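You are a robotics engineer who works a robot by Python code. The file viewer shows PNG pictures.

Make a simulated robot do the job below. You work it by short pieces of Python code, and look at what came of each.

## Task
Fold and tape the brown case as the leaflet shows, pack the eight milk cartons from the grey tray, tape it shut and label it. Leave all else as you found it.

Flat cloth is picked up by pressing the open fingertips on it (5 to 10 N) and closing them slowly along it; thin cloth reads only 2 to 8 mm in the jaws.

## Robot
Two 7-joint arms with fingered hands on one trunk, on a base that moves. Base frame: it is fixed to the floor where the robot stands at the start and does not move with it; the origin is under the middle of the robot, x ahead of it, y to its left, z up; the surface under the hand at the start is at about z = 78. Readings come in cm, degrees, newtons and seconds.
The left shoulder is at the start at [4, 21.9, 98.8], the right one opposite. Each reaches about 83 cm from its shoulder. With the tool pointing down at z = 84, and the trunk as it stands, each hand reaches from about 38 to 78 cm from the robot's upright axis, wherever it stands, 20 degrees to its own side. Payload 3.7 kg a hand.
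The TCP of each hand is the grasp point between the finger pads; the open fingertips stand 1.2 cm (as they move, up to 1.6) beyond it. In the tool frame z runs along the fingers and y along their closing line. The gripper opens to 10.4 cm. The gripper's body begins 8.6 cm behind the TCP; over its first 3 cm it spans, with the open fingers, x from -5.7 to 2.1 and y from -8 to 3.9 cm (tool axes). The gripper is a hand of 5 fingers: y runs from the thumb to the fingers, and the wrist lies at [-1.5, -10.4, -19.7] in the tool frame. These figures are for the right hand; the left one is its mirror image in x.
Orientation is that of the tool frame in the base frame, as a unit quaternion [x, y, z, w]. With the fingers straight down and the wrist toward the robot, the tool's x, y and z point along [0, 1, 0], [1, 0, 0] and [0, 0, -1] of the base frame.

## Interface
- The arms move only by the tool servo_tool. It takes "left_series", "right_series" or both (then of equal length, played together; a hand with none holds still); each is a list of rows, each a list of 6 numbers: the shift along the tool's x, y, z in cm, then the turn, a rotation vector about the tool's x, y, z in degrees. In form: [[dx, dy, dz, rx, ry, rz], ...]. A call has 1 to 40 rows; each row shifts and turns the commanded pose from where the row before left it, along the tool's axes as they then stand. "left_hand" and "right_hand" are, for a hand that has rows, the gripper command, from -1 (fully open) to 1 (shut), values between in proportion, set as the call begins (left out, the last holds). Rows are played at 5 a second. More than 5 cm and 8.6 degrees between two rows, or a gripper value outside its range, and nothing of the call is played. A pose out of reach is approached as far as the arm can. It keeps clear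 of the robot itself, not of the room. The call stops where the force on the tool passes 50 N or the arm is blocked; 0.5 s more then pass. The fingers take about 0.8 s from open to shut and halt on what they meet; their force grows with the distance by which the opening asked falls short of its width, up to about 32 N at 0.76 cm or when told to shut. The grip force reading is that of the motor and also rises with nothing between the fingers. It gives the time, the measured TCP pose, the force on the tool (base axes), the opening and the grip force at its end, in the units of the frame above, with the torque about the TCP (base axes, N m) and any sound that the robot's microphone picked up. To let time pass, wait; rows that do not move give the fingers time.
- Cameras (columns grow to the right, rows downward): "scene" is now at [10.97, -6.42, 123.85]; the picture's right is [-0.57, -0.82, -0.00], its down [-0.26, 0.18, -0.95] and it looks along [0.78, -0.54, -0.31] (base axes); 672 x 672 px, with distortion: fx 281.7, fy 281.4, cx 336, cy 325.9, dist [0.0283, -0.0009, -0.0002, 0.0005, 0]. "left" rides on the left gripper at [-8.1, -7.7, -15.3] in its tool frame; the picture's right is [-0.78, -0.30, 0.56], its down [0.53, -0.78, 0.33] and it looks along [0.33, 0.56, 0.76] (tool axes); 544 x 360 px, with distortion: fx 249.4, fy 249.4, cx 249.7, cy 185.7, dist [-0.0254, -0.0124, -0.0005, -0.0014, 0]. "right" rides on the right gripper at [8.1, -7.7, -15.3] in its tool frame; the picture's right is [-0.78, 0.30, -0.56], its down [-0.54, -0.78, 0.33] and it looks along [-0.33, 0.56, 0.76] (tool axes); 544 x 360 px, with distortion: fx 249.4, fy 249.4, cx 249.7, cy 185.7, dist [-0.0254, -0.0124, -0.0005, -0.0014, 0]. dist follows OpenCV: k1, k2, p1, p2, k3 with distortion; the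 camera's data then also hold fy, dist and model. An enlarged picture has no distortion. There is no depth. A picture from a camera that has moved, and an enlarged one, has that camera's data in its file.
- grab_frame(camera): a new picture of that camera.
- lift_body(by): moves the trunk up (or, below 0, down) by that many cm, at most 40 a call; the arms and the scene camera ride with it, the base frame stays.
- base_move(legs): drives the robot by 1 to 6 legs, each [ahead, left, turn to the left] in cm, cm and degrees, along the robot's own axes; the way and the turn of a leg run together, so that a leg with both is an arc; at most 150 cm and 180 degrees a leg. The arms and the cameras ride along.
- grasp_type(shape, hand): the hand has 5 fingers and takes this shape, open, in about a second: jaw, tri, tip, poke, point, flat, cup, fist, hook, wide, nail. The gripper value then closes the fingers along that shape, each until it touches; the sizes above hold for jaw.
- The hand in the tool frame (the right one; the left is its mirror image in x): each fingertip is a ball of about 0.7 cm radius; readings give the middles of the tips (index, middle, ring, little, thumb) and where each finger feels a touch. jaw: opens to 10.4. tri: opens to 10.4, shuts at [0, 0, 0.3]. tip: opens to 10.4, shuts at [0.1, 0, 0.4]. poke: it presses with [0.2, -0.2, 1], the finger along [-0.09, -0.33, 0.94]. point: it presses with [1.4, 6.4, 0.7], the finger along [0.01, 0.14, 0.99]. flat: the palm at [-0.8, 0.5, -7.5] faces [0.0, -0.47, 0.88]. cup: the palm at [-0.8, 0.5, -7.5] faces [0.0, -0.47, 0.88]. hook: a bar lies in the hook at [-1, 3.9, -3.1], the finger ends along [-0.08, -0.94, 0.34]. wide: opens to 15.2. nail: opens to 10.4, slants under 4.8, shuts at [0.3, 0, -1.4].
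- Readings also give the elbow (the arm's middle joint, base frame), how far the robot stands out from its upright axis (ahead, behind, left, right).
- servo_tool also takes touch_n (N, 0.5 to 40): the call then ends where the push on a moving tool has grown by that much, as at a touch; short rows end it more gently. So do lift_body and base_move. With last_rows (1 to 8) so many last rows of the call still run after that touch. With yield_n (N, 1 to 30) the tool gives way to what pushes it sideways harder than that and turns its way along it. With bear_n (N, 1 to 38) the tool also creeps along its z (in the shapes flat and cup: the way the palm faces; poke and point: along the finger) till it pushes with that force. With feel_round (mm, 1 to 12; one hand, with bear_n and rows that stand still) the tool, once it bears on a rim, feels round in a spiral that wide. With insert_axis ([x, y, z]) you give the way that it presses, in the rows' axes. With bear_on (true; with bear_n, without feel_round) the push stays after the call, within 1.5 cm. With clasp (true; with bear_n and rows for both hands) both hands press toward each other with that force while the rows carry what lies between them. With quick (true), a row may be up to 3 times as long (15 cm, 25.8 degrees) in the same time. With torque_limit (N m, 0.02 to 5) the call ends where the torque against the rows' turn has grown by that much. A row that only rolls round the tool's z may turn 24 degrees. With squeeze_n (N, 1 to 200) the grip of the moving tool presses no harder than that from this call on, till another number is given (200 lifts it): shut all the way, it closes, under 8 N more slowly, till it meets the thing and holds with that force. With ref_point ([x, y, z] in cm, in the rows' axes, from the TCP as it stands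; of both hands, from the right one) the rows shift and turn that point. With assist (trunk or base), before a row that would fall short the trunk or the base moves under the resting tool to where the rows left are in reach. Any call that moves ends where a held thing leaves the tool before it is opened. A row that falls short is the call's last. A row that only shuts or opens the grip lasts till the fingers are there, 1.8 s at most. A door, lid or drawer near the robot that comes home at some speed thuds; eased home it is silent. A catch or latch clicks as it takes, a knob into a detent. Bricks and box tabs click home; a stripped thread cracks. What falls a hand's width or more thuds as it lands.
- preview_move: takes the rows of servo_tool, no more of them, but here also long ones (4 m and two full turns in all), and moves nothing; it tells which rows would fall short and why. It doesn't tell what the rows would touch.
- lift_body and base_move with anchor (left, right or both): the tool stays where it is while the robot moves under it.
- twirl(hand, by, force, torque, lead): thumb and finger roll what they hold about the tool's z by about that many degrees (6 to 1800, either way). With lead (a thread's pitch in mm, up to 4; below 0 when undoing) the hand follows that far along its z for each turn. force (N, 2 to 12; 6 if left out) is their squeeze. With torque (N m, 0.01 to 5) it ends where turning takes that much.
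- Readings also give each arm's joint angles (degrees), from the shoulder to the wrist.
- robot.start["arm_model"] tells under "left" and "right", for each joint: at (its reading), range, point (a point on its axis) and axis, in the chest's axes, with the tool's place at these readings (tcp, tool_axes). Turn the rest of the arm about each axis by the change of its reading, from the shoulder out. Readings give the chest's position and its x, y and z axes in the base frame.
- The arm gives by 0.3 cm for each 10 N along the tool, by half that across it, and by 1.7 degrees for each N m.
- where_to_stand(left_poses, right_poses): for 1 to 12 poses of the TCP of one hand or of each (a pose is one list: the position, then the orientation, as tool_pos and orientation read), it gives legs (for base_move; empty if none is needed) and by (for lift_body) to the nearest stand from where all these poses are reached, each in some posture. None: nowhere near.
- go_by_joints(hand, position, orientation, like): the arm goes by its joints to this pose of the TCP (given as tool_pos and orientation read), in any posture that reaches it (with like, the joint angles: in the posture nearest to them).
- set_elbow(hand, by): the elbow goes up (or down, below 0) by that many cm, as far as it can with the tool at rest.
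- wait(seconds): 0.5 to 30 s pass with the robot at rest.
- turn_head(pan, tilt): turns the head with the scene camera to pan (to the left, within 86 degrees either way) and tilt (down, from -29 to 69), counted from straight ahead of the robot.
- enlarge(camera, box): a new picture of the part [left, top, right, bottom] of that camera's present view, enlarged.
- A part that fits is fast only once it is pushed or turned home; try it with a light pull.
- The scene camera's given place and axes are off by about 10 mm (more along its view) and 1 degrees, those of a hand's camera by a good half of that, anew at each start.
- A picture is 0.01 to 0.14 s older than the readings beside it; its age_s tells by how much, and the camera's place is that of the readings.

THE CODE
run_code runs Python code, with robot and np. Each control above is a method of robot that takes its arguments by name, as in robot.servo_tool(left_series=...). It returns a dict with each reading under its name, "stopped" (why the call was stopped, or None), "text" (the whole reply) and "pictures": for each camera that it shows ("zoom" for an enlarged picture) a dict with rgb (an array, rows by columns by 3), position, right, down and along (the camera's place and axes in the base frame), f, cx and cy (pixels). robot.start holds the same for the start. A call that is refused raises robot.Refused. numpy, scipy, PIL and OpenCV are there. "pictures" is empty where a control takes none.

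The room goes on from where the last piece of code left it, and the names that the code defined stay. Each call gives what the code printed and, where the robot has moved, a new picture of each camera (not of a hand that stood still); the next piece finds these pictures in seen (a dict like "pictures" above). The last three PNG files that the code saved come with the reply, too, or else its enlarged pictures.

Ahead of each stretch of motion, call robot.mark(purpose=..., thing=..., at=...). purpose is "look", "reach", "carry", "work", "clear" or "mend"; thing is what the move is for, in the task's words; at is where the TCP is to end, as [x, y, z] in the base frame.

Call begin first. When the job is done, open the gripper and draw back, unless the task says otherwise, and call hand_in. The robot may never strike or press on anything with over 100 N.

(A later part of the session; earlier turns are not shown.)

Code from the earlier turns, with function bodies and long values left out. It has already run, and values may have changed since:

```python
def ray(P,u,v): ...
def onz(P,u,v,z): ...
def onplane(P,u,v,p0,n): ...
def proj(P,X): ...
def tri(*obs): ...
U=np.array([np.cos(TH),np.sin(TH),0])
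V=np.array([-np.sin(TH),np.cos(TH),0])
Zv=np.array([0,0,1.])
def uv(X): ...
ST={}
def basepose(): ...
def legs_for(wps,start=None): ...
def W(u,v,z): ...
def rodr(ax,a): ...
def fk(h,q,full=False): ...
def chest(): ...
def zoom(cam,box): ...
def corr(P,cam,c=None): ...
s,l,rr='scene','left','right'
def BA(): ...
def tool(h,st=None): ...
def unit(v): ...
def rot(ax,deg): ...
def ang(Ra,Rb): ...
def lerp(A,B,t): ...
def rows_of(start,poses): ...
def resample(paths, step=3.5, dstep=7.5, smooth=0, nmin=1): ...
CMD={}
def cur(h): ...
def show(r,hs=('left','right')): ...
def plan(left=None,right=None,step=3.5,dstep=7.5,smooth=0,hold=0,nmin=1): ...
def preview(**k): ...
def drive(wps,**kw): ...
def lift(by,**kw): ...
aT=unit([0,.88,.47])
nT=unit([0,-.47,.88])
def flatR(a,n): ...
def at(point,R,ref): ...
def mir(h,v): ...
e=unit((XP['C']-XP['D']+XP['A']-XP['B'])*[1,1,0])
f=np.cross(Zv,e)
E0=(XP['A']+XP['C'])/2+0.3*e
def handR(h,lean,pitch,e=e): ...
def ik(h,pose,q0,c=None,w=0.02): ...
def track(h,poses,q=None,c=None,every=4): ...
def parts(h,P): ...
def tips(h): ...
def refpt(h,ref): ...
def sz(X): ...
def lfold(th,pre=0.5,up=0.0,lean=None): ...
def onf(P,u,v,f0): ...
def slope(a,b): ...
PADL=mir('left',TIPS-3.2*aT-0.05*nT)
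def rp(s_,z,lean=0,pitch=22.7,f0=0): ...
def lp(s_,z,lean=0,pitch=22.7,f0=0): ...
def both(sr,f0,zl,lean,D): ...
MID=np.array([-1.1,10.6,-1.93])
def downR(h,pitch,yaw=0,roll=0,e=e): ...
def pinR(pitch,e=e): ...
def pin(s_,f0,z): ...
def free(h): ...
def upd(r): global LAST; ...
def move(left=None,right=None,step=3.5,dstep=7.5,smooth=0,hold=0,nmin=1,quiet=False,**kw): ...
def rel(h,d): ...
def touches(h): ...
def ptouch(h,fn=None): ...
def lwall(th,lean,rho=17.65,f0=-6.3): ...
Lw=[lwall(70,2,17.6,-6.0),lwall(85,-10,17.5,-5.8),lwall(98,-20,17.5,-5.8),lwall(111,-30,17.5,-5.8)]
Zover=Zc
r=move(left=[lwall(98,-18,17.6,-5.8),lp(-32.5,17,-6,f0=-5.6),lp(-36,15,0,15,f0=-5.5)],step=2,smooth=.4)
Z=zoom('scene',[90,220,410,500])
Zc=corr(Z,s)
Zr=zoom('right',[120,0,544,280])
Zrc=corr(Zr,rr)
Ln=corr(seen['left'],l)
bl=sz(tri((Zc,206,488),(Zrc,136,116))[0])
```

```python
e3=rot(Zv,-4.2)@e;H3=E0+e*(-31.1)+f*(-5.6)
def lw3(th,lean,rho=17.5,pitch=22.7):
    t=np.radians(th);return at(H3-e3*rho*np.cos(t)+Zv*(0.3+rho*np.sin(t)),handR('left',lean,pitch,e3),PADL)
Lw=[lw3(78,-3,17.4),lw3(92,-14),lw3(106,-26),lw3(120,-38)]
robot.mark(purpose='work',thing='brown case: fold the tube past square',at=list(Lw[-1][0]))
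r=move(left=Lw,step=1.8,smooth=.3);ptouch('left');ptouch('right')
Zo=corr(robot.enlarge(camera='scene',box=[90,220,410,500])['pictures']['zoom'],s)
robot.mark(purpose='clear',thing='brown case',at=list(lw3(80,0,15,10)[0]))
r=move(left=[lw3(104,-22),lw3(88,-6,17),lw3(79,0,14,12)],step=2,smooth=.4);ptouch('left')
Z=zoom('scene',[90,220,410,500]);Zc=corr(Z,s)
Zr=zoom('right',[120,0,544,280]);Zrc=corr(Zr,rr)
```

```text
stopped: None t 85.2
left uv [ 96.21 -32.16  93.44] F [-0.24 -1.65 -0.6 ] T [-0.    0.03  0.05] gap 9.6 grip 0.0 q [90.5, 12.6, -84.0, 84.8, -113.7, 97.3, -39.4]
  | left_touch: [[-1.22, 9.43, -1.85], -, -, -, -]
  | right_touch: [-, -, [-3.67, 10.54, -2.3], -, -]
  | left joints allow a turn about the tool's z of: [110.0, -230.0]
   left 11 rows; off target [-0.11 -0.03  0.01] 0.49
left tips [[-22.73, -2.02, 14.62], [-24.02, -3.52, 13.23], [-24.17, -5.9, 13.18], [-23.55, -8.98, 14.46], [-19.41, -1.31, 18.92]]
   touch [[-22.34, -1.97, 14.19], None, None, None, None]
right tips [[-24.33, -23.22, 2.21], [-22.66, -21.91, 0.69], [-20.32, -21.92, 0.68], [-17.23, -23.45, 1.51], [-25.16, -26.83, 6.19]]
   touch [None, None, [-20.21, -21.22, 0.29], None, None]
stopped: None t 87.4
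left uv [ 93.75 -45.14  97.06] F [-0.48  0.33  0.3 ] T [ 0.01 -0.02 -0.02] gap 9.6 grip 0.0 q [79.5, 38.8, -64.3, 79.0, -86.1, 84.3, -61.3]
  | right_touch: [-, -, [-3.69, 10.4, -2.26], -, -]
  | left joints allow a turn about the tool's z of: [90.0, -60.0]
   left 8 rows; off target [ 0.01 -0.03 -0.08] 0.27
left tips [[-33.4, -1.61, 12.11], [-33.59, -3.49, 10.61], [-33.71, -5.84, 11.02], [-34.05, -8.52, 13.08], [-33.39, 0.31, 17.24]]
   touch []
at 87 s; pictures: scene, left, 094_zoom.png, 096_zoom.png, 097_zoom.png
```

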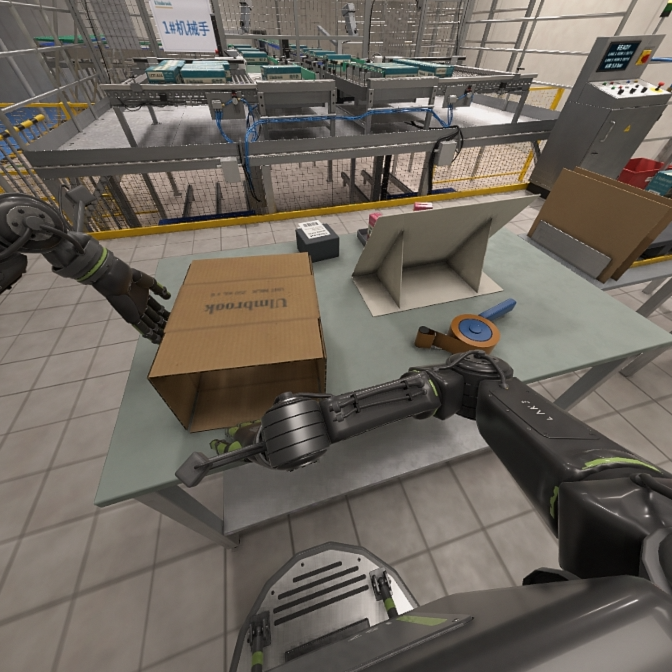

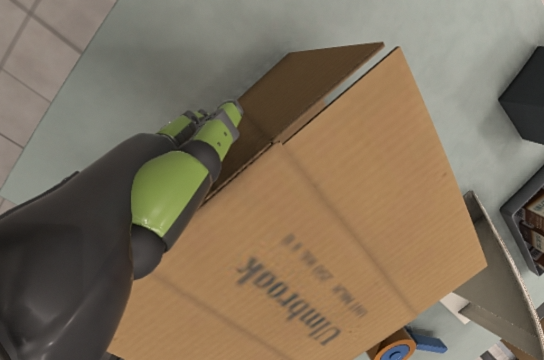

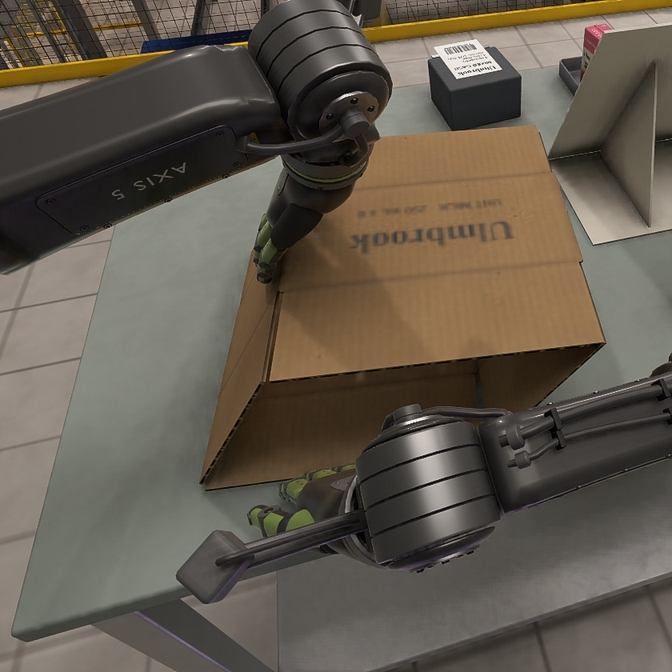

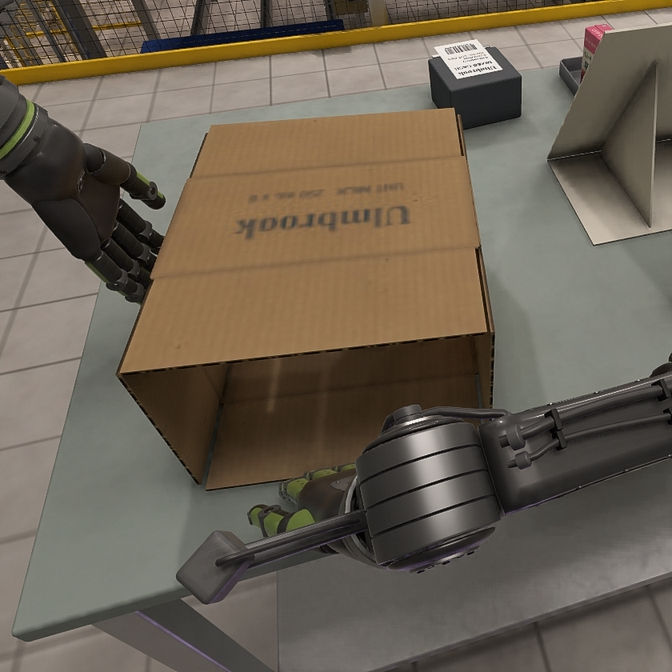

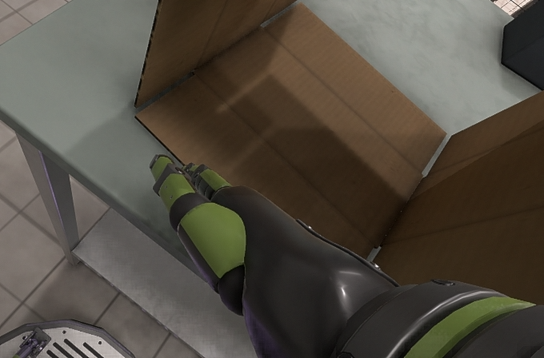

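```python
Ln=corr(seen['left'],l)
TL=tri((Zc,210,125),(Ln,399,46))[0];TR=tri((Zc,455,108),(Ln,486,265))[0];print(sz(TL),sz(TR))
top=[onz(Zc,*p,78+18.4) for p in[(121,372),(210,125),(455,108),(487,332)]];print([sz(t) for t in top])
bot=[onz(Zrc,*p,78.36) for p in[(136,116),(303,3),(446,132)]];print([sz(t) for t in bot], sz(onz(Zc,206,488,78.36)))
print('minor flap top corners',sz(tri((Zc,204,134),(Ln,383,42))[0]))
Cb=np.mean(top,0);Cb[2]=78+9.2
eb=unit((top[3]-top[0]+top[2]-top[1])*[1,1,0]);fb=np.cross(Zv,eb);print(uv(Cb),uv(eb))
```

```text
[-29.28  10.35  18.79] [-3.86  8.46 18.71]
[array([-31.59, -20.22,  18.4 ]), array([-29.5 ,  10.94,  18.4 ]), array([-3.8 ,  8.97, 18.4 ]), array([ -6.13, -22.17,  18.4 ])]
[array([-31.87, -20.81,   0.36]), array([-29.48,  10.46,   0.36]), array([-4.64,  8.74,  0.36])] [-32.14 -20.38   0.36]
minor flap top corners [-29.99   9.96  18.13]
[ 95.08 -35.95  87.2 ] [0.13 0.99 0.  ]
at 87 s; pictures: none, as the robot has not moved
```

```python
PALM=np.array([-.8,.5,-7.5])
def spheres(h,P,tipsT=None):
    p,R=P;T=np.array(ST[h+'_fingertips']) if tipsT is None else np.array([mir(h,t) for t in tipsT])
    out=[(t,0.75) for t in T]
    kn=[mir(h,[x,2.2,-7.6]) for x in(1.3,-0.9,-3,-4.9)]
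    for t,k in zip(T[:4],kn): out+=[((t+k)/2,1.0),(k,1.3)]
    tb=mir(h,[1.2,-3.5,-10]);out+=[((T[4]+tb)/2,1.3),(tb,1.8)]
    out+=[(mir(h,[-1.7,-.6,-10.0]),3.0),(mir(h,[-1.5,-4.5,-13]),4.0),(mir(h,[-1.5,-7.2,-15.4]),4.2),(mir(h,[-1.5,-10.4,-19.7]),5.2),(mir(h,[8.4,-8.2,-16]),2.2),(mir(h,[4,-8,-16]),1.2)]
    return np.array([p+R@c for c,_ in out]),np.array([r_ for _,r_ in out])
def boxdist(C,axes,half,X):
    d=np.abs((X-C)@np.array(axes).T)-half
    return np.linalg.norm(np.maximum(d,0),axis=1)+np.minimum(d.max(1),0)
def clear(h,poses,obst,tipsT=None,name=''):
    res=[]
    for P in poses:
        X,rad=spheres(h,P,tipsT);res.append([(boxdist(*o,X)-rad).min() for o in obst])
    print(name,h,np.array(res).T.round(1))
LEAF=(W(77,15.2,91.2),[U,V,Zv],np.array([7.6,21,13.3]));TABLE=(W(80,0,76.5),[U,V,Zv],np.array([37,65.3,1.5]))
PATCH=PALM+8.5*aT+0.75*nT
def clasp_pose(h,C,eb,half,pitch,lean=2):
    sg=-1 if h=='left' else 1
    return at(C+sg*eb*half,handR(h,lean,pitch,eb),mir(h,PATCH))
p0=cur('right')
G=clasp_pose('right',Cb,eb,13.4+1.5,8)
A1=(p0[0]+Zv*2.5+U*1.0+V*1,p0[1])
A2=at(Cb+eb*17-fb*17+Zv*0,lerp(p0,G,.6)[1],PATCH)
A3=clasp_pose('right',Cb-fb*8+Zv*0.5,eb,13.4+3.5,15)
GL=clasp_pose('left',Cb,eb,13.4+1.5,8)
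ps=plan(right=[A1,A2,A3,G],smooth=.5)
clear('right',ps['right'],[(Cb,[eb,fb,Zv],np.array([13.4,15.6,9.25])),LEAF,TABLE])
track('right',ps['right']);preview(right=[A1,A2,A3,G],smooth=.5)
print(uv(GL[0]),uv(cur('left')[0]))
```

```text
right [[ 0.6  0.  -0.5 -0.9 -1.1 -1.6 -2.1 -2.2 -1.1  0.4  1.6  2.4  2.9  3.   2.7  1.9  1.2]
 [39.5 38.1 37.  35.8 34.6 33.5 32.3 31.2 29.9 28.6 26.8 24.4 21.8 18.9 15.8 12.8 10.2]
 [ 1.6  2.4  2.9  3.4  3.8  4.2  4.5  4.9  5.1  5.4  5.6  5.7  5.7  5.7  5.7  5.5  5.3]]
right 0 [ 57.  21. -78. 129.  46. -91.  93.] 0.0 elbow [121.  -1.  95.]
right 4 [ 53.  34. -63. 136.  58. -93. 111.] 0.01 elbow [124.   5.  95.]
right 8 [ 50.  43. -50. 136.  69. -92. 129.] 0.01 elbow [128.   9.  96.]
right 12 [ 50.  42. -44. 126.  70. -90. 147.] 0.0 elbow [127.   9.  96.]
right 16 [ 60.  29. -45.  92.  72. -91. 143.] 0.0 elbow [122.   3.  98.]
17 rows; every row is in reach
right fingertips at the last pose, as now bent (base frame): [[77.5, -58.4, 84.9], [79.2, -59.7, 83.5], [81.3, -60.8, 84.2], [83.4, -62.2, 86.4], [75.8, -56.9, 89.9]]
[ 93.91 -44.87  92.88] [ 93.75 -45.14  97.06]
at 87 s; pictures: scene
```

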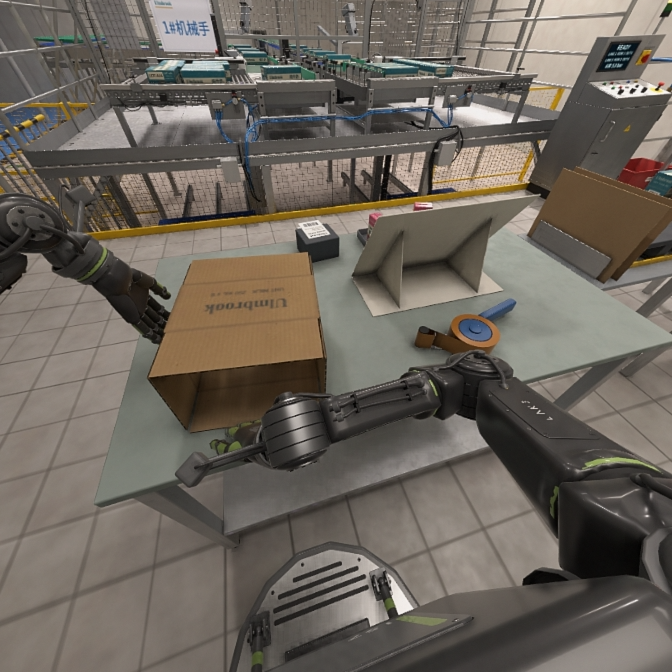

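```python
A1=(p0[0]+Zv*2.5+U*2.0+V*2,p0[1])
A2=at(Cb+eb*18-fb*22-Zv*1,lerp(p0,G,.55)[1],PATCH)
A3=clasp_pose('right',Cb-fb*10+Zv*0.5,eb,13.4+4.5,15)
L0_=cur('left');Lw=[lerp(L0_,GL,t) for t in(.25,.5,.75,1)]
ps=plan(left=Lw,right=[A1,A2,A3,G],smooth=.4)
BOX=(Cb,[eb,fb,Zv],np.array([13.4,15.6,9.25]))
clear('right',ps['right'],[BOX])
X=min((boxdist(*BOX,spheres('right',P)[0])-spheres('right',P)[1]).min() for P in ps['right']);print(X)
if X>0.3:
    robot.mark(purpose='reach',thing='brown case: its end walls',at=list(G[0]))
    r=move(left=Lw,right=[A1,A2,A3,G],smooth=.4)
    def bc(X): d=np.array(X)-Cb;return np.array([d@eb,d@fb,d[2]])
    ptouch('left',bc);ptouch('right',bc)
```

```text
right [[1.7 1.7 1.7 1.8 2.  2.2 2.1 2.  1.7 1.9 2.8 3.4 3.9 4.1 3.9 3.  2.1 1.2]]
1.1589317588818329
stopped: None t 89.1
left uv [ 93.73 -44.94  95.37] F [ 0.53 -0.2   0.4 ] T [-0.01 -0.02  0.03] gap 9.6 grip 0.2 q [78.1, 38.4, -64.7, 77.8, -85.8, 83.9, -62.0]
right uv [124.07 -30.86  86.61] F [-0.57  0.29  0.5 ] T [-0.01 -0.02 -0.03] gap 9.57 grip 0.0 q [48.3, 38.1, -61.2, 144.1, 56.1, -92.9, 116.2]
  | right hand out of reach, approached as far as the arm can: row 6 (row 6: joint 4 at its end (1 is at the shoulder); short by 0.5 cm and 2.0 degrees)
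  | left joints allow a turn about the tool's z of: [90.0, -60.0]
  | right joints allow a turn about the tool's z of: [60.0, 0.0]
   left 18 rows; off target [-0.18 -0.07  2.49] 2.66
   right 18 rows; off target [27.9  -3.84 -6.27] 69.62
left tips [[-15.67, 2.65, 1.1], [-15.71, 0.72, -0.34], [-15.65, -1.61, 0.14], [-15.8, -4.26, 2.27], [-15.84, 4.72, 6.18]]
   touch []
right tips [[9.29, -18.49, -3.22], [10.99, -18.56, -5.2], [13.04, -19.68, -5.36], [15.27, -22.05, -4.36], [7.91, -20.09, 1.79]]
   touch []
at 89 s; pictures: scene, right, left
```

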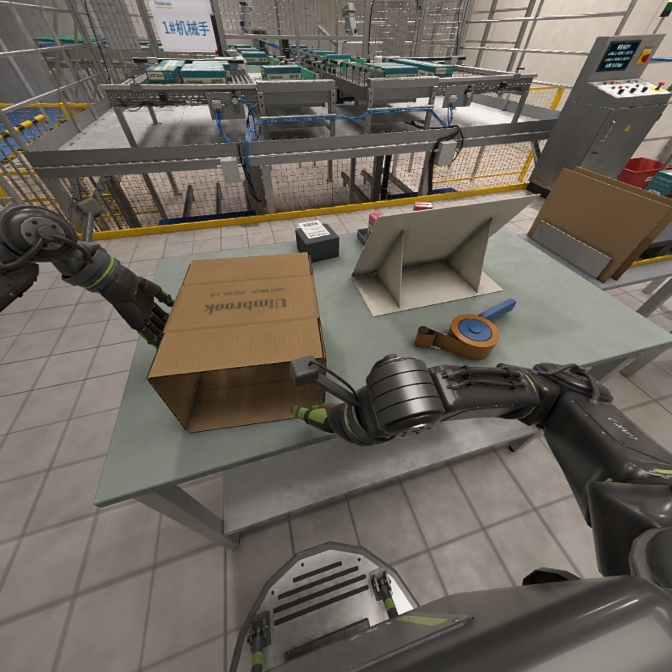

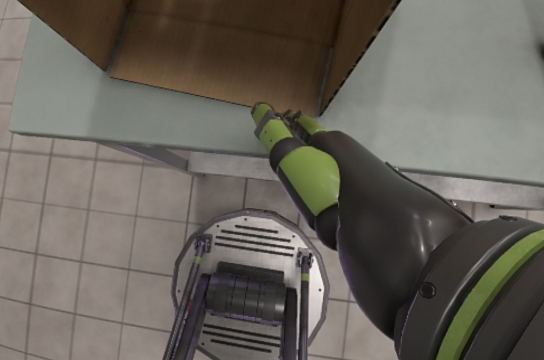

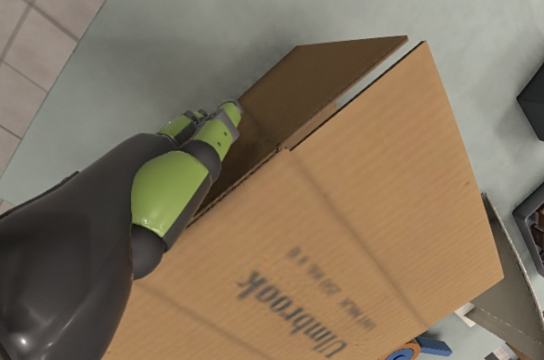

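```python
_move0=move
def move(left=None,right=None,check=True,**k):
    pk={a:k[a] for a in('step','dstep','smooth','nmin') if a in k}
    if check:
        ps=plan(left=left,right=right,**pk);n=len(next(iter(ps.values())));idx=np.unique(np.round(np.linspace(0,n-1,min(n,40))).astype(int))
        pr=robot.preview_move(**{h+'_series':rows_of(cur(h),[ps[h][i] for i in idx]) for h in ps})
        if 'every row is in reach' not in pr['text']:
            raise RuntimeError('not moved; preview (%d rows): '%n+pr['text'])
    r=_move0(left=left,right=right,**k)
    if 'out of reach' in r['text']:
        for h in('left','right'):
            if (left if h=='left' else right) is not None: CMD.pop(h,None)
        raise RuntimeError('fell short: '+r['text'])
    return r
p0=cur('right')
A2=at(Cb+eb*18.5-fb*19-Zv*1,lerp(p0,G,.45)[1],PATCH)
A3=clasp_pose('right',Cb-fb*9+Zv*0.5,eb,13.4+4.5,12)
L0_=cur('left');Lw=[lerp(L0_,GL,t) for t in(.33,.66,1)]
ps=plan(left=Lw,right=[A2,A3,G],smooth=.4)
clear('right',ps['right'],[BOX]);track('right',ps['right'],every=2)
X=min((boxdist(*BOX,spheres('right',P)[0])-spheres('right',P)[1]).min() for P in ps['right']);print(X)
if X>0.3:
    r=move(left=Lw,right=[A2,A3,G],smooth=.4)
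    ptouch('left',bc);ptouch('right',bc)
```

```text
right [[1.4 0.9 0.7 1.5 2.6 3.4 3.9 4.2 4.1 3.1 2.  1. ]]
right 0 [ 47.  41. -57. 144.  60. -92. 120.] 0.02 elbow [128.   9.  95.]
right 2 [ 46.  47. -50. 143.  67. -90. 129.] 0.01 elbow [130.  11.  96.]
right 4 [ 46.  49. -45. 139.  72. -89. 137.] 0.01 elbow [130.  12.  97.]
right 6 [ 48.  46. -43. 131.  73. -90. 146.] 0.0 elbow [129.  11.  97.]
right 8 [ 52.  41. -42. 119.  73. -90. 153.] 0.0 elbow [127.   9.  97.]
right 10 [ 57.  34. -44. 102.  72. -91. 148.] 0.0 elbow [123.   5.  97.]
right 11 [ 61.  29. -45.  92.  72. -91. 144.] 0.0 elbow [122.   3.  98.]
0.7430200466857619
stopped: None t 92.0
left uv [ 93.88 -44.9   92.99] F [-0.66  0.25  0.5 ] T [-0.    0.01  0.01] gap 9.6 grip 0.0 q [75.9, 38.1, -64.9, 76.3, -84.9, 83.1, -63.3]
right uv [ 96.16 -27.01  92.59] F [-0.63 -0.07  0.5 ] T [0.02 0.01 0.  ] gap 9.57 grip 0.0 q [61.0, 29.0, -45.6, 91.9, 72.3, -91.2, 143.5]
  | left joints allow a turn about the tool's z of: [90.0, -50.0]
  | right joints allow a turn about the tool's z of: [80.0, -360.0]
   left 12 rows; off target [-0.02 -0.03  0.11] 0.47
   right 12 rows; off target [-0.01  0.02 -0.29] 0.58
left tips [[-15.43, 2.24, -1.52], [-15.44, 0.25, -2.89], [-15.39, -2.06, -2.33], [-15.58, -4.63, -0.11], [-15.74, 4.48, 3.48]]
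   touch []
right tips [[15.52, 2.31, -1.86], [15.45, 0.17, -3.35], [15.53, -2.08, -2.72], [15.19, -4.67, -0.31], [15.75, 4.54, 3.1]]
   touch []
at 92 s; pictures: scene, right, left
```

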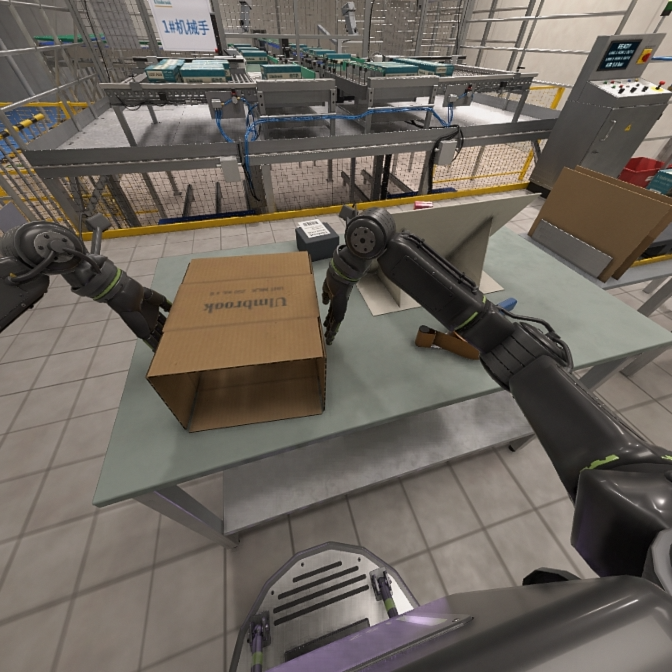

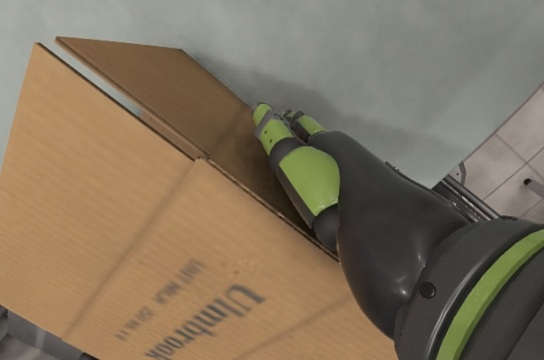

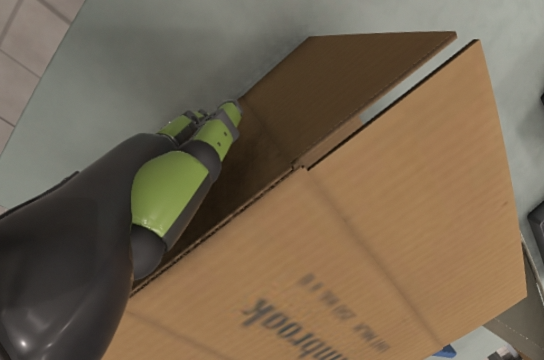

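```python
HALF=12.9
robot.mark(purpose='reach',thing='brown case: clasp its end walls',at=list(clasp_pose('right',Cb,eb,HALF,8)[0]))
r=move(left=[clasp_pose('left',Cb,eb,HALF,8)],right=[clasp_pose('right',Cb,eb,HALF,8)],step=0.7,hold=2)
ptouch('left',bc);ptouch('right',bc)
def carry_path(C0,e0,C1,e1,half,p0,p1,hh,n=10,margin=1.6,lean=2):
    L=[];R=[];y0=np.arctan2(e0[1],e0[0]);y1=np.arctan2(e1[1],e1[0]);dy=(y1-y0+np.pi)%(2*np.pi)-np.pi
    for t in np.linspace(0,1,n+1):
        al=(p1-p0)*t;C=C0+(C1-C0)*t;C[2]=78+hh(al)+margin
        ee=np.array([np.cos(y0+dy*t),np.sin(y0+dy*t),0])
        L.append(clasp_pose('left',C,ee,half,p0+al,lean));R.append(clasp_pose('right',C,ee,half,p0+al,lean))
    return L,R
C1=W(91,-38,0)
hh=lambda a:9.25*np.cos(np.radians(a))+15.6*np.sin(np.radians(a))
Lw,Rw=carry_path(Cb,eb,C1,V,HALF,8,98,hh)
r=preview(left=Lw,right=Rw,dstep=6)
clear('right',Rw,[LEAF,TABLE]);track('right',Rw,every=2);track('left',Lw,every=2)
```

```text
stopped: None t 93.5
left uv [ 94.1  -43.32  92.88] F [-2.49 -6.09  2.  ] T [-0.39  0.05  0.01] gap 0.02 grip 0.0 q [76.4, 36.3, -65.6, 76.8, -85.8, 83.4, -61.3]
right uv [ 95.88 -28.82  92.85] F [ 0.85  5.34 -0.6 ] T [ 0.14 -0.1   0.03] gap 9.57 grip 0.0 q [61.9, 26.5, -46.4, 91.3, 71.0, -91.5, 146.1]
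  | left_mean force: [-4.77, -5.15, 1.46]
  | left_touch: [[-1.07, 9.5, -2.06], [1.15, 10.38, -1.52], [3.3, 9.58, -1.95], -, [-2.37, 0.43, -6.64]]
  | right_mean force: [3.74, 5.6, -0.36]
  | right_touch: [[1.03, 9.4, -1.96], [-1.12, 10.43, -1.51], [-3.34, 9.56, -2.01], [-5.49, 7.29, -3.06], [2.25, 0.38, -6.59]]
  | left joints allow a turn about the tool's z of: [90.0, -60.0]
  | right joints allow a turn about the tool's z of: [50.0, -360.0]
   left 5 rows; off target [-0.06 -0.43  0.  ] 0.94
   right 5 rows; off target [-0.04  0.19 -0.03] 0.79
left tips [[-14.12, 2.17, -1.72], [-13.98, 0.1, -3.07], [-14.12, -2.18, -2.43], [-14.12, -4.64, -0.08], [-14.16, 4.55, 3.28]]
   touch [[-13.57, 2.11, -1.64], [-13.49, 0.05, -2.96], [-13.51, -2.2, -2.35], None, [-13.54, 2.04, 8.6]]
right tips [[13.78, 2.09, -1.67], [13.87, 0.17, -3.01], [13.74, -2.22, -2.43], [13.73, -4.75, -0.14], [14.01, 4.41, 3.22]]
   touch [[13.17, 2.06, -1.67], [13.2, 0.08, -3.07], [13.23, -2.25, -2.37], [13.12, -4.72, -0.19], [13.26, 1.9, 8.54]]
16 rows; every row is in reach
left fingertips at the last pose, as now bent (base frame): [[59.7, -84.1, 97.3], [58.5, -83.5, 95.3], [59.1, -83.7, 93.0], [61.2, -84.6, 90.5], [64.2, -86.3, 99.7]]
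right fingertips at the last pose, as now bent (base frame): [[71.0, -59.4, 97.4], [69.8, -58.8, 95.4], [70.3, -59.3, 93.0], [72.3, -60.4, 90.5], [75.6, -61.4, 99.7]]
 right [[12.3 15.4 17.5 17.8 17.9 17.9 17.9 17.9 17.9 17.9 18. ]
 [ 7.1  9.5 11.4 13.  14.2 14.9 15.  14.6 14.  12.7  7.8]]
right 0 [ 63.  26. -46.  91.  72. -92. 146.] 0.0 elbow [120.   2.  99.]
right 2 [ 63.  30. -46. 105.  61. -87. 148.] 0.0 elbow [121.   3.  99.]
right 4 [ 60.  33. -48. 116.  46. -80. 149.] 0.0 elbow [123.   5.  98.]
right 6 [ 53.  35. -51. 123.  25. -68. 148.] 0.0 elbow [125.   6.  95.]
right 8 [ 40.  35. -52. 121.  -2. -51. 150.] 0.0 elbow [129.   6.  91.]
right 10 [ 23.  26. -42. 109. -37. -24. 156.] 0.01 elbow [134.   2.  84.]
left 0 [ 77.  36. -65.  77. -85.  84. -60.] 0.0 elbow [120. -72. 105.]
left 2 [ 75.  46. -62.  96. -94.  72. -54.] 0.0 elbow [124. -76. 105.]
left 4 [  70.   53.  -60.  111. -110.   58.  -48.] 0.0 elbow [127. -79. 104.]
left 6 [  59.   57.  -57.  120. -135.   45.  -39.] 0.0 elbow [130. -81. 102.]
left 8 [  25.   43.  -29.  122. -157.   37.  -55.] 0.02 elbow [135. -76.  90.]
left 10 [   9.   25.  -16.  112. -151.   13.  -92.] 0.0 elbow [140. -68.  82.]
at 94 s; pictures: scene, right, left
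```

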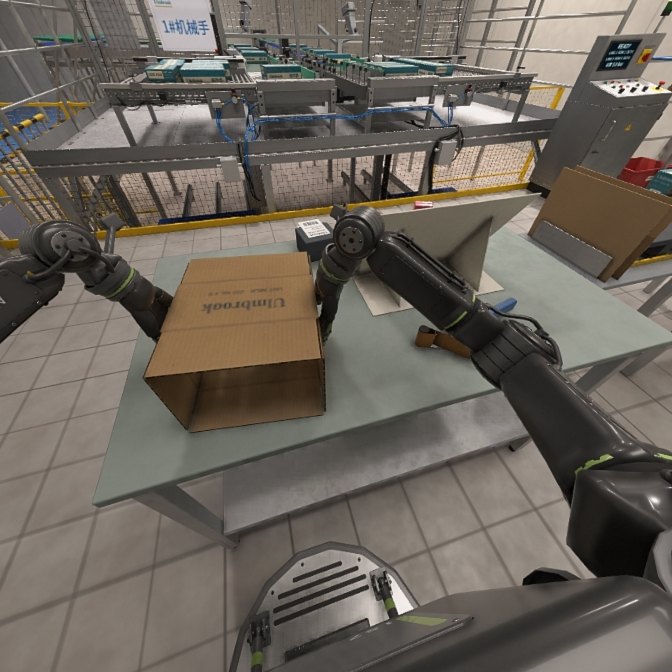

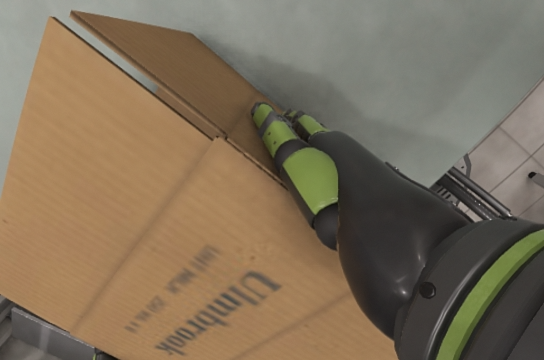

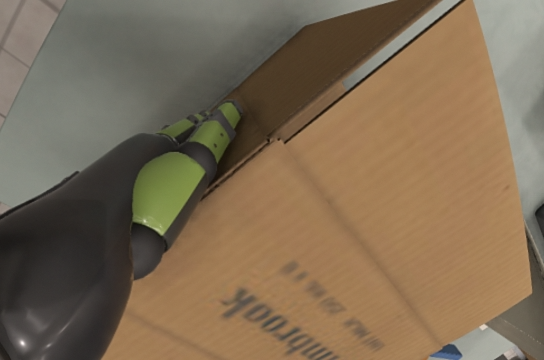

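```python
robot.mark(purpose='carry',thing='brown case: stand it bottom up',at=list(Rw[-1][0]-Zv*1.6))
r=move(left=Lw,right=Rw,dstep=6,smooth=.5)
r=move(left=[rel('left',-Zv*2.2)],right=[rel('right',-Zv*2.2)],step=0.3,touch_n=2.5)
Z=zoom('scene',[120,180,400,460]);Zc=corr(Z,s)
```

```text
stopped: None t 97.2
left uv [ 96.42 -45.36  95.44] F [  0.55 -10.09  -0.8 ] T [0.05 0.   0.2 ] gap 0.02 grip 0.0 q [10.2, 29.9, -19.4, 111.3, -164.8, 11.2, -74.2]
right uv [ 96.36 -30.71  95.52] F [ 0.28 10.91 -1.3 ] T [-0.04 -0.05 -0.15] gap 0.0 grip 0.1 q [19.7, 23.2, -37.8, 109.4, -31.5, -22.3, 147.6]
  | left_touch: [-, [0.95, 10.14, -1.3], [3.18, 9.52, -1.75], -, [-2.33, 0.37, -6.67]]
  | right_touch: [-, [-1.07, 10.34, -1.32], [-3.29, 9.48, -1.95], [-5.53, 7.28, -3.22], [2.21, 0.36, -6.74]]
  | left joints allow a turn about the tool's z of: [130.0, -360.0]
  | right joints allow a turn about the tool's z of: [190.0, -40.0]
   left 16 rows; off target [-0.04 -0.55 -0.01] 0.63
   right 16 rows; off target [-0.11  0.49  0.07] 0.92
stopped: stopped in row 6 (right hand): the force on the tool changed by as much as was asked; the commanded pose now lies on the row's line, as far along as the tool got t 99.0
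left uv [ 96.5  -45.34  94.34] F [ 1.12 -2.68  0.4 ] T [ 0.02 -0.01  0.03] gap 0.02 grip 0.1 q [9.0, 27.9, -18.0, 109.6, -154.9, 9.2, -85.9]
right uv [ 96.39 -30.57  94.48] F [0.06 3.   0.5 ] T [ 0.    0.01 -0.02] gap 0.0 grip 0.1 q [17.8, 22.1, -36.3, 108.3, -33.1, -20.1, 147.4]
  | left_touch: [-, [1.22, 10.34, -1.37], -, [5.57, 7.34, -3.21], [-2.17, 0.28, -6.59]]
  | right_touch: [-, -, [-3.31, 9.34, -1.72], -, [2.38, 0.29, -6.63]]
  | left joints allow a turn about the tool's z of: [130.0, -360.0]
  | right joints allow a turn about the tool's z of: [190.0, -40.0]
  | stopped in row 6 (right hand): the force on the tool changed by as much as was asked; the commanded pose now lies on the row's line, as far along as the tool got
   left 8 rows; off target [ 0.04 -0.54  1.09] 0.37
   right 8 rows; off target [-0.07  0.63  1.23] 0.8
at 99 s; pictures: scene, right, left, 114_zoom.png
```

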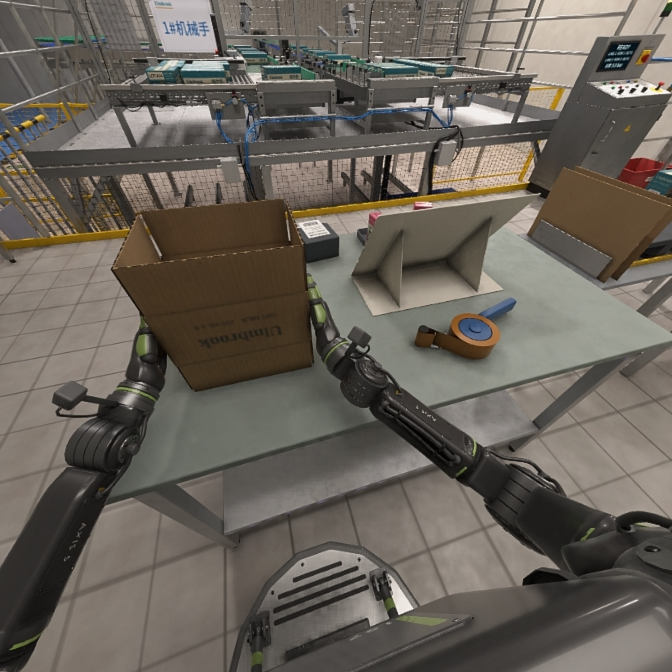

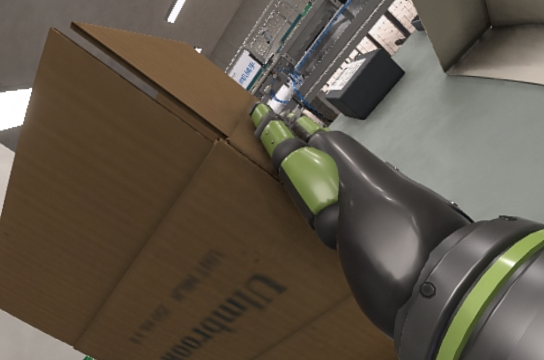

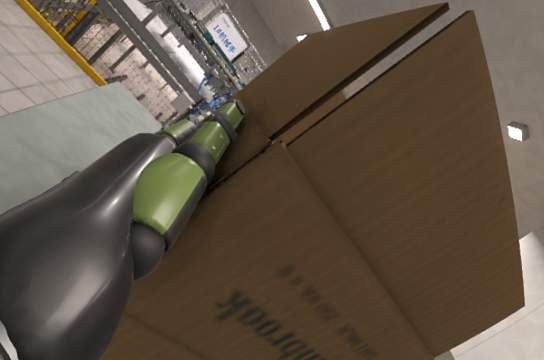

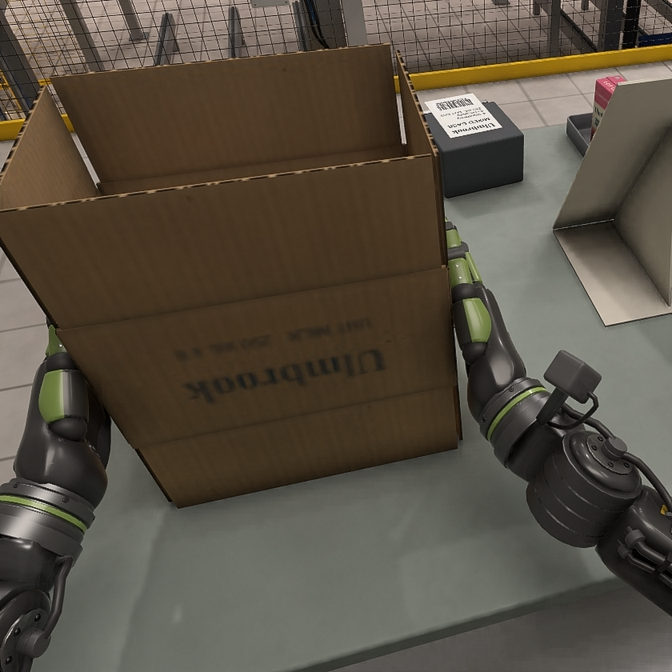

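```python
Ln=corr(seen['left'],l);Rn=corr(seen['right'],rr)
print('near top R',uv(tri((Zc,432,155),(Rn,50,28))[0]),'near top L',uv(tri((Ln,472,11),(corr(seen['scene'],s),118,267))[0]))
print('minor R near top',uv(tri((Zc,437,152),(Rn,71,23))[0]))
print('crease R',uv(tri((Zc,448,266),(Rn,219,139))[0]),'crease L',uv(tri((Zc,57,329),(Ln,279,141))[0]))
print('bottom',uv(onz(Zc,177,507,78)),uv(onz(Zc,457,448,78)))
for p in[(50,80),(392,44),(432,155),(0,211)]: print(uv(onz(Zc,*p,109.15)))
ptouch('left',uv);ptouch('right',uv)
```

```text
near top R [100.44 -25.47 109.21] near top L [100.05 -50.27 109.3 ]
minor R near top [ 99.65 -25.   108.93]
crease R [100.5  -25.02 100.23] crease L [100.15 -50.97 100.13]
bottom [100.04 -50.88  78.  ] [100.23 -25.46  78.  ]
[ 82.51 -50.59 109.15]
[ 82.2  -25.27 109.15]
[100.24 -25.32 109.15]
[100.09 -50.05 109.15]
left tips [[89.31, -52.36, 96.2], [88.01, -52.14, 94.11], [88.62, -52.19, 91.78], [90.79, -51.96, 89.38], [94.29, -52.32, 98.55]]
   touch [None, [87.93, -51.39, 94.05], None, [90.81, -51.42, 89.25], [99.62, -51.36, 95.86]]
right tips [[89.22, -23.58, 96.36], [87.87, -23.7, 94.24], [88.7, -24.09, 91.97], [90.78, -23.97, 89.4], [94.41, -23.6, 98.66]]
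   touch [None, None, [88.65, -24.67, 91.95], None, [99.62, -24.54, 96.19]]
at 99 s; pictures: none, as the robot has not moved
```

```python
BC=W(91.2,-38.0,0);BE=V.copy();BF=np.cross(Zv,BE)
def B(x,y,z): return BC+BE*x+BF*y+Zv*z
def bq(X): d=np.array(X)-BC;return np.array([d@BE,d@BF,d[2]])
def minor(h,phi,zh,r_=6.3,off=1.1,lean=30,pitch=10,y=1.5):
    sg=-1 if h=='left' else 1;t=np.radians(phi)
    inn=r_*np.sin(t)-off*np.cos(t);up=r_*np.cos(t)+off*np.sin(t)
    return at(B(sg*(13.0-inn),y,zh+up),handR(h,lean,pitch,BE),mir(h,MID))
ZH=99.8
ways={}
for h,sg in(('left',-1),('right',1)):
    p0=cur(h);end=minor(h,0,ZH,off=2.2,lean=24)
    mid=at(B(sg*18.0,1.5,101),lerp(p0,end,.45)[1],mir(h,MID))
    ways[h]=[(p0[0]+BE*sg*2.2+Zv*0.3,p0[1]),mid,end]
BOX=(B(0,0,93.6),[BE,BF,Zv],np.array([13.35,9.25,15.6]))
ps=plan(**ways,smooth=.4)
for h in ps: clear(h,ps[h],[BOX,LEAF]);track(h,ps[h])
preview(**ways,smooth=.4)
fold={h:[minor(h,p,ZH,lean=le) for p,le in((0,24),(20,26),(40,28),(60,30),(80,30),(100,27),(118,22))] for h in ways}
NEAR=(B(0,-9.1,104.7),[BE,BF,Zv],np.array([12.8,.2,4.5]));FAR=(B(0,9.1,104.7),[BE,BF,Zv],np.array([12.8,.2,4.5]))
for h in fold: clear(h,fold[h],[NEAR,FAR])
print({k:uv(v) for k,v in parts('right',fold['right'][-1]).items()})
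```

```text
left [[ 1.4  2.2  2.7  3.1  3.4  3.5  3.4  3.2  2.8  2.4  2.   1.6  1.2]
 [47.4 48.1 48.5 49.  49.2 49.3 49.2 48.9 48.6 48.1 47.7 47.4 47.1]]
left 0 [  10.   31.  -16.  113. -149.   15.  -85.] 0.0 elbow [140. -71.  84.]
left 4 [  31.   45.  -13.  118. -121.   53.  -69.] 0.0 elbow [134. -77.  92.]
left 8 [ 60.  41. -20.  95. -98.  83. -62.] 0.0 elbow [125. -76. 100.]
left 12 [ 88.  30. -34.  51. -85. 103. -63.] 0.01 elbow [119. -70. 111.]
 right [[ 1.3  2.   2.4  2.8  3.   3.1  3.   2.8  2.5  2.1  1.8  1.5  1.1]
 [16.  15.3 14.8 14.3 14.  13.9 13.9 13.8 13.8 13.9 14.2 14.6 15. ]]
right 0 [ 22.  30. -39. 112. -22. -24. 148.] 0.0 elbow [135.   4.  85.]
right 4 [ 53.  48. -48. 120.  39. -46. 143.] 0.0 elbow [129.  11.  98.]
right 8 [ 72.  42. -45.  99.  82. -67. 132.] 0.0 elbow [123.   9. 104.]
right 12 [ 89.  25. -45.  58. 101. -92. 126.] 0.0 elbow [118.   1. 111.]
13 rows; every row is in reach
left fingertips at the last pose, as now bent (base frame): [[57.0, -85.9, 107.3], [59.2, -86.1, 106.1], [61.1, -87.5, 106.5], [63.2, -89.3, 108.5], [54.3, -86.8, 112.0]]
right fingertips at the last pose, as now bent (base frame): [[70.7, -56.0, 107.2], [72.3, -57.4, 105.9], [74.5, -58.4, 106.6], [77.3, -58.6, 108.3], [69.7, -53.2, 111.9]]
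 left [[5.3 4.8 4.3 4.1 3.6 3.6 3.6]
 [5.  3.9 2.9 2.5 2.5 2.5 2.5]]
 right [[5.2 4.7 4.3 4.1 3.6 3.6 3.6]
 [4.9 4.  3.  2.5 2.5 2.5 2.5]]
{'cam': array([ 84.54, -19.26, 118.6 ]), 'wrist': array([ 94.76, -15.82, 120.14]), 'palm': array([ 91.41, -26.66, 108.33])}
at 99 s; pictures: scene
```

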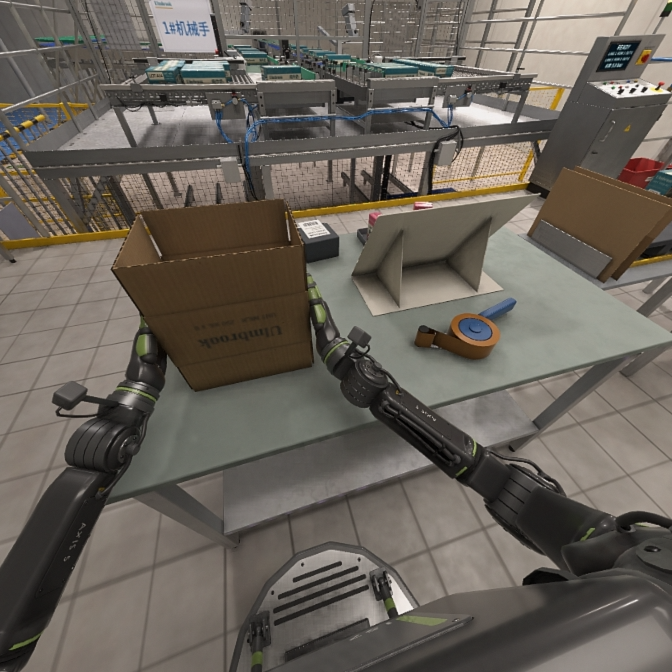

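```python
robot.mark(purpose='reach',thing='brown case: short bottom flaps',at=list(ways['right'][-1][0]))
r=move(**ways,smooth=.4)
robot.mark(purpose='work',thing='brown case: fold the short bottom flaps in',at=list(fold['right'][-1][0]))
r=move(**fold,step=1.4,hold=2,smooth=.3);ptouch('left',bq);ptouch('right',bq)
```

```text
stopped: None t 102.3
left uv [ 89.89 -50.85 116.62] F [-0.04  0.09 -0.3 ] T [-0.02 -0.01  0.03] gap 0.02 grip 0.0 q [87.5, 29.6, -32.0, 50.4, -85.9, 104.2, -63.7]
right uv [ 90.09 -24.78 116.53] F [ 0.4  -0.15  0.2 ] T [-0.   -0.02 -0.03] gap 0.0 grip 0.1 q [89.8, 27.3, -47.9, 59.2, 103.7, -89.8, 126.6]
  | left joints allow a turn about the tool's z of: [110.0, -20.0]
  | right joints allow a turn about the tool's z of: [30.0, -190.0]
   left 13 rows; off target [-0.2  -0.31  0.03] 0.44
   right 13 rows; off target [ 0.01  0.67 -0.06] 0.49
stopped: None t 105.4
left uv [ 90.3  -41.89 108.32] F [0.6  1.81 2.6 ] T [ 0.14 -0.07  0.02] gap 0.02 grip 0.2 q [74.5, 26.4, -34.4, 68.0, -89.6, 92.7, -54.5]
right uv [ 90.01 -34.07 108.3 ] F [-0.38 -1.82  3.3 ] T [-0.14  0.08  0.  ] gap 0.0 grip 0.0 q [83.1, 21.4, -54.7, 66.5, 98.1, -77.6, 131.8]
  | left_mean force: [0.75, 0.23, 2.89]
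  | left_touch: [-, [1.58, 11.26, -1.58], -, -, -]
  | right_mean force: [-0.95, -0.49, 2.65]
  | right_touch: [-, [-1.45, 11.06, -1.49], -, -, -]
  | left joints allow a turn about the tool's z of: [110.0, -40.0]
  | right joints allow a turn about the tool's z of: [40.0, -190.0]
   left 13 rows; off target [0.21 0.   0.11] 0.51
   right 13 rows; off target [-0.07  0.03  0.09] 0.41
left tips [[-7.63, 3.28, 99.1], [-6.69, 1.3, 98.12], [-7.03, -1.06, 98.4], [-7.88, -3.68, 100.3], [-9.45, 5.41, 103.79]]
   touch [None, [-6.53, 0.91, 97.15], None, None, None]
right tips [[7.57, 3.65, 99.1], [6.4, 1.6, 98.12], [7.13, -0.75, 98.45], [7.94, -3.39, 100.31], [9.48, 5.58, 103.83]]
   touch [None, [6.52, 1.34, 97.35], None, None, None]
at 105 s; pictures: scene, right, left
```

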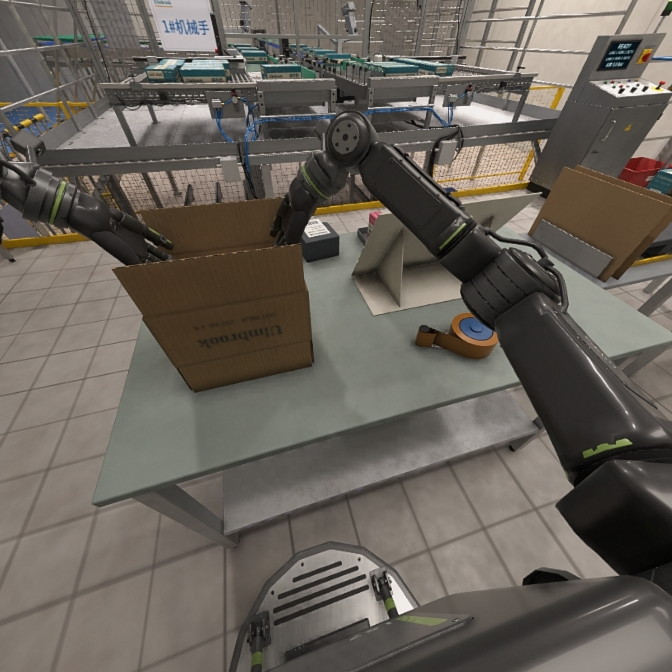

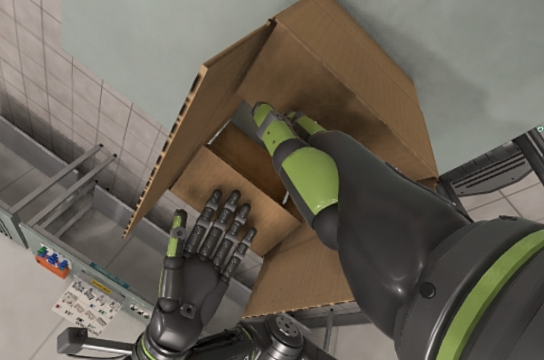

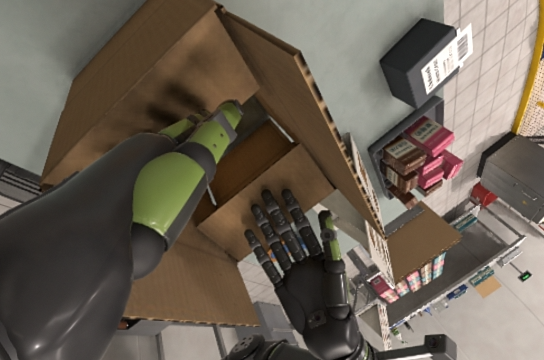

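```python
robot.mark(purpose='clear',thing='brown case: short bottom flaps',at=list(rel('right',Zv*7)[0]))
r=move(left=[rel('left',Zv*7-BE*0.3)],right=[rel('right',Zv*7+BE*0.3)],step=2.5)
Zl=corr(zoom('left',[120,0,420,300]),l);Zr=corr(zoom('right',[130,20,430,320]),rr)
```

```text
stopped: None t 106.5
left uv [ 90.43 -42.25 115.13] F [-0.28  0.86 -0.1 ] T [-0.   -0.01  0.01] gap 0.02 grip 0.0 q [84.8, 24.3, -35.0, 60.8, -88.3, 97.9, -52.9]
right uv [ 89.94 -33.74 115.08] F [ 0.33 -0.73 -0.9 ] T [ 0.02  0.02 -0.01] gap 0.0 grip 0.0 q [91.2, 18.4, -52.6, 59.6, 99.5, -84.1, 133.0]
  | left joints allow a turn about the tool's z of: [110.0, -30.0]
  | right joints allow a turn about the tool's z of: [30.0, -100.0]
   left 3 rows; off target [ 0.34 -0.05 -0.08] 0.24
   right 3 rows; off target [-0.14  0.06 -0.13] 0.56
at 106 s; pictures: scene, right, left, 125_zoom.png, 126_zoom.png
```

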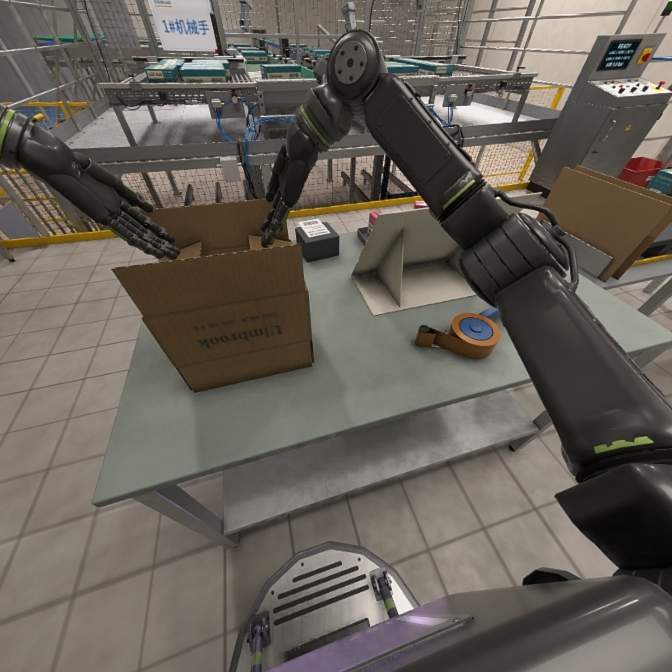

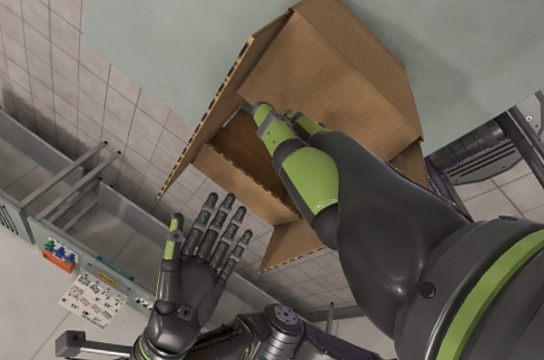

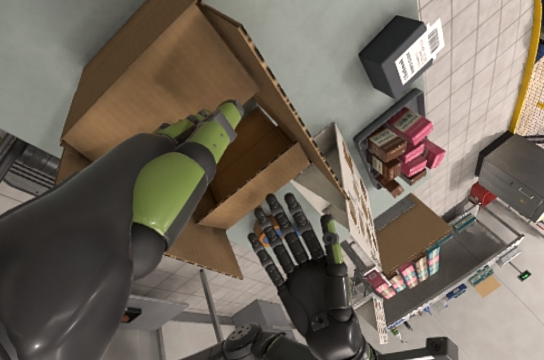

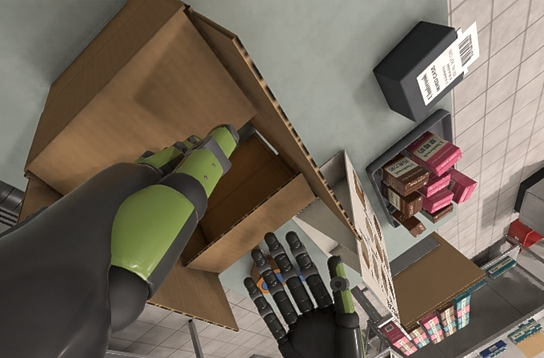

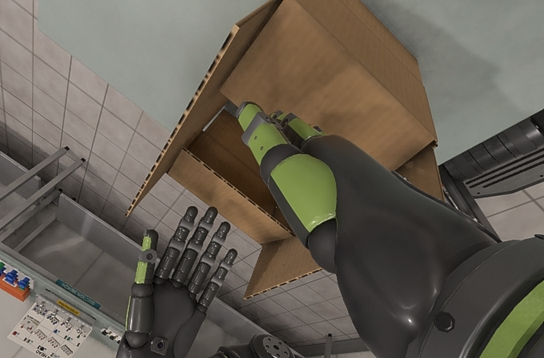

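```python
a=tri((Zl,258,112),(Zr,183,150))[0];b=tri((Zl,301,173),(Zr,221,89))[0]
print('left flap far tip',bq(a),'right flap far tip',bq(b))
print('hinge L',bq(tri((Zl,183,10),(Zr,168,174))[0]))
Z=zoom('scene',[150,190,310,280]);Zc=corr(Z,s)
```

```text
left flap far tip [ -4.56   8.73 102.9 ] right flap far tip [  4.64   8.93 102.79]
hinge L [-12.97   8.77 100.17]
at 106 s; pictures: 128_zoom.png
```

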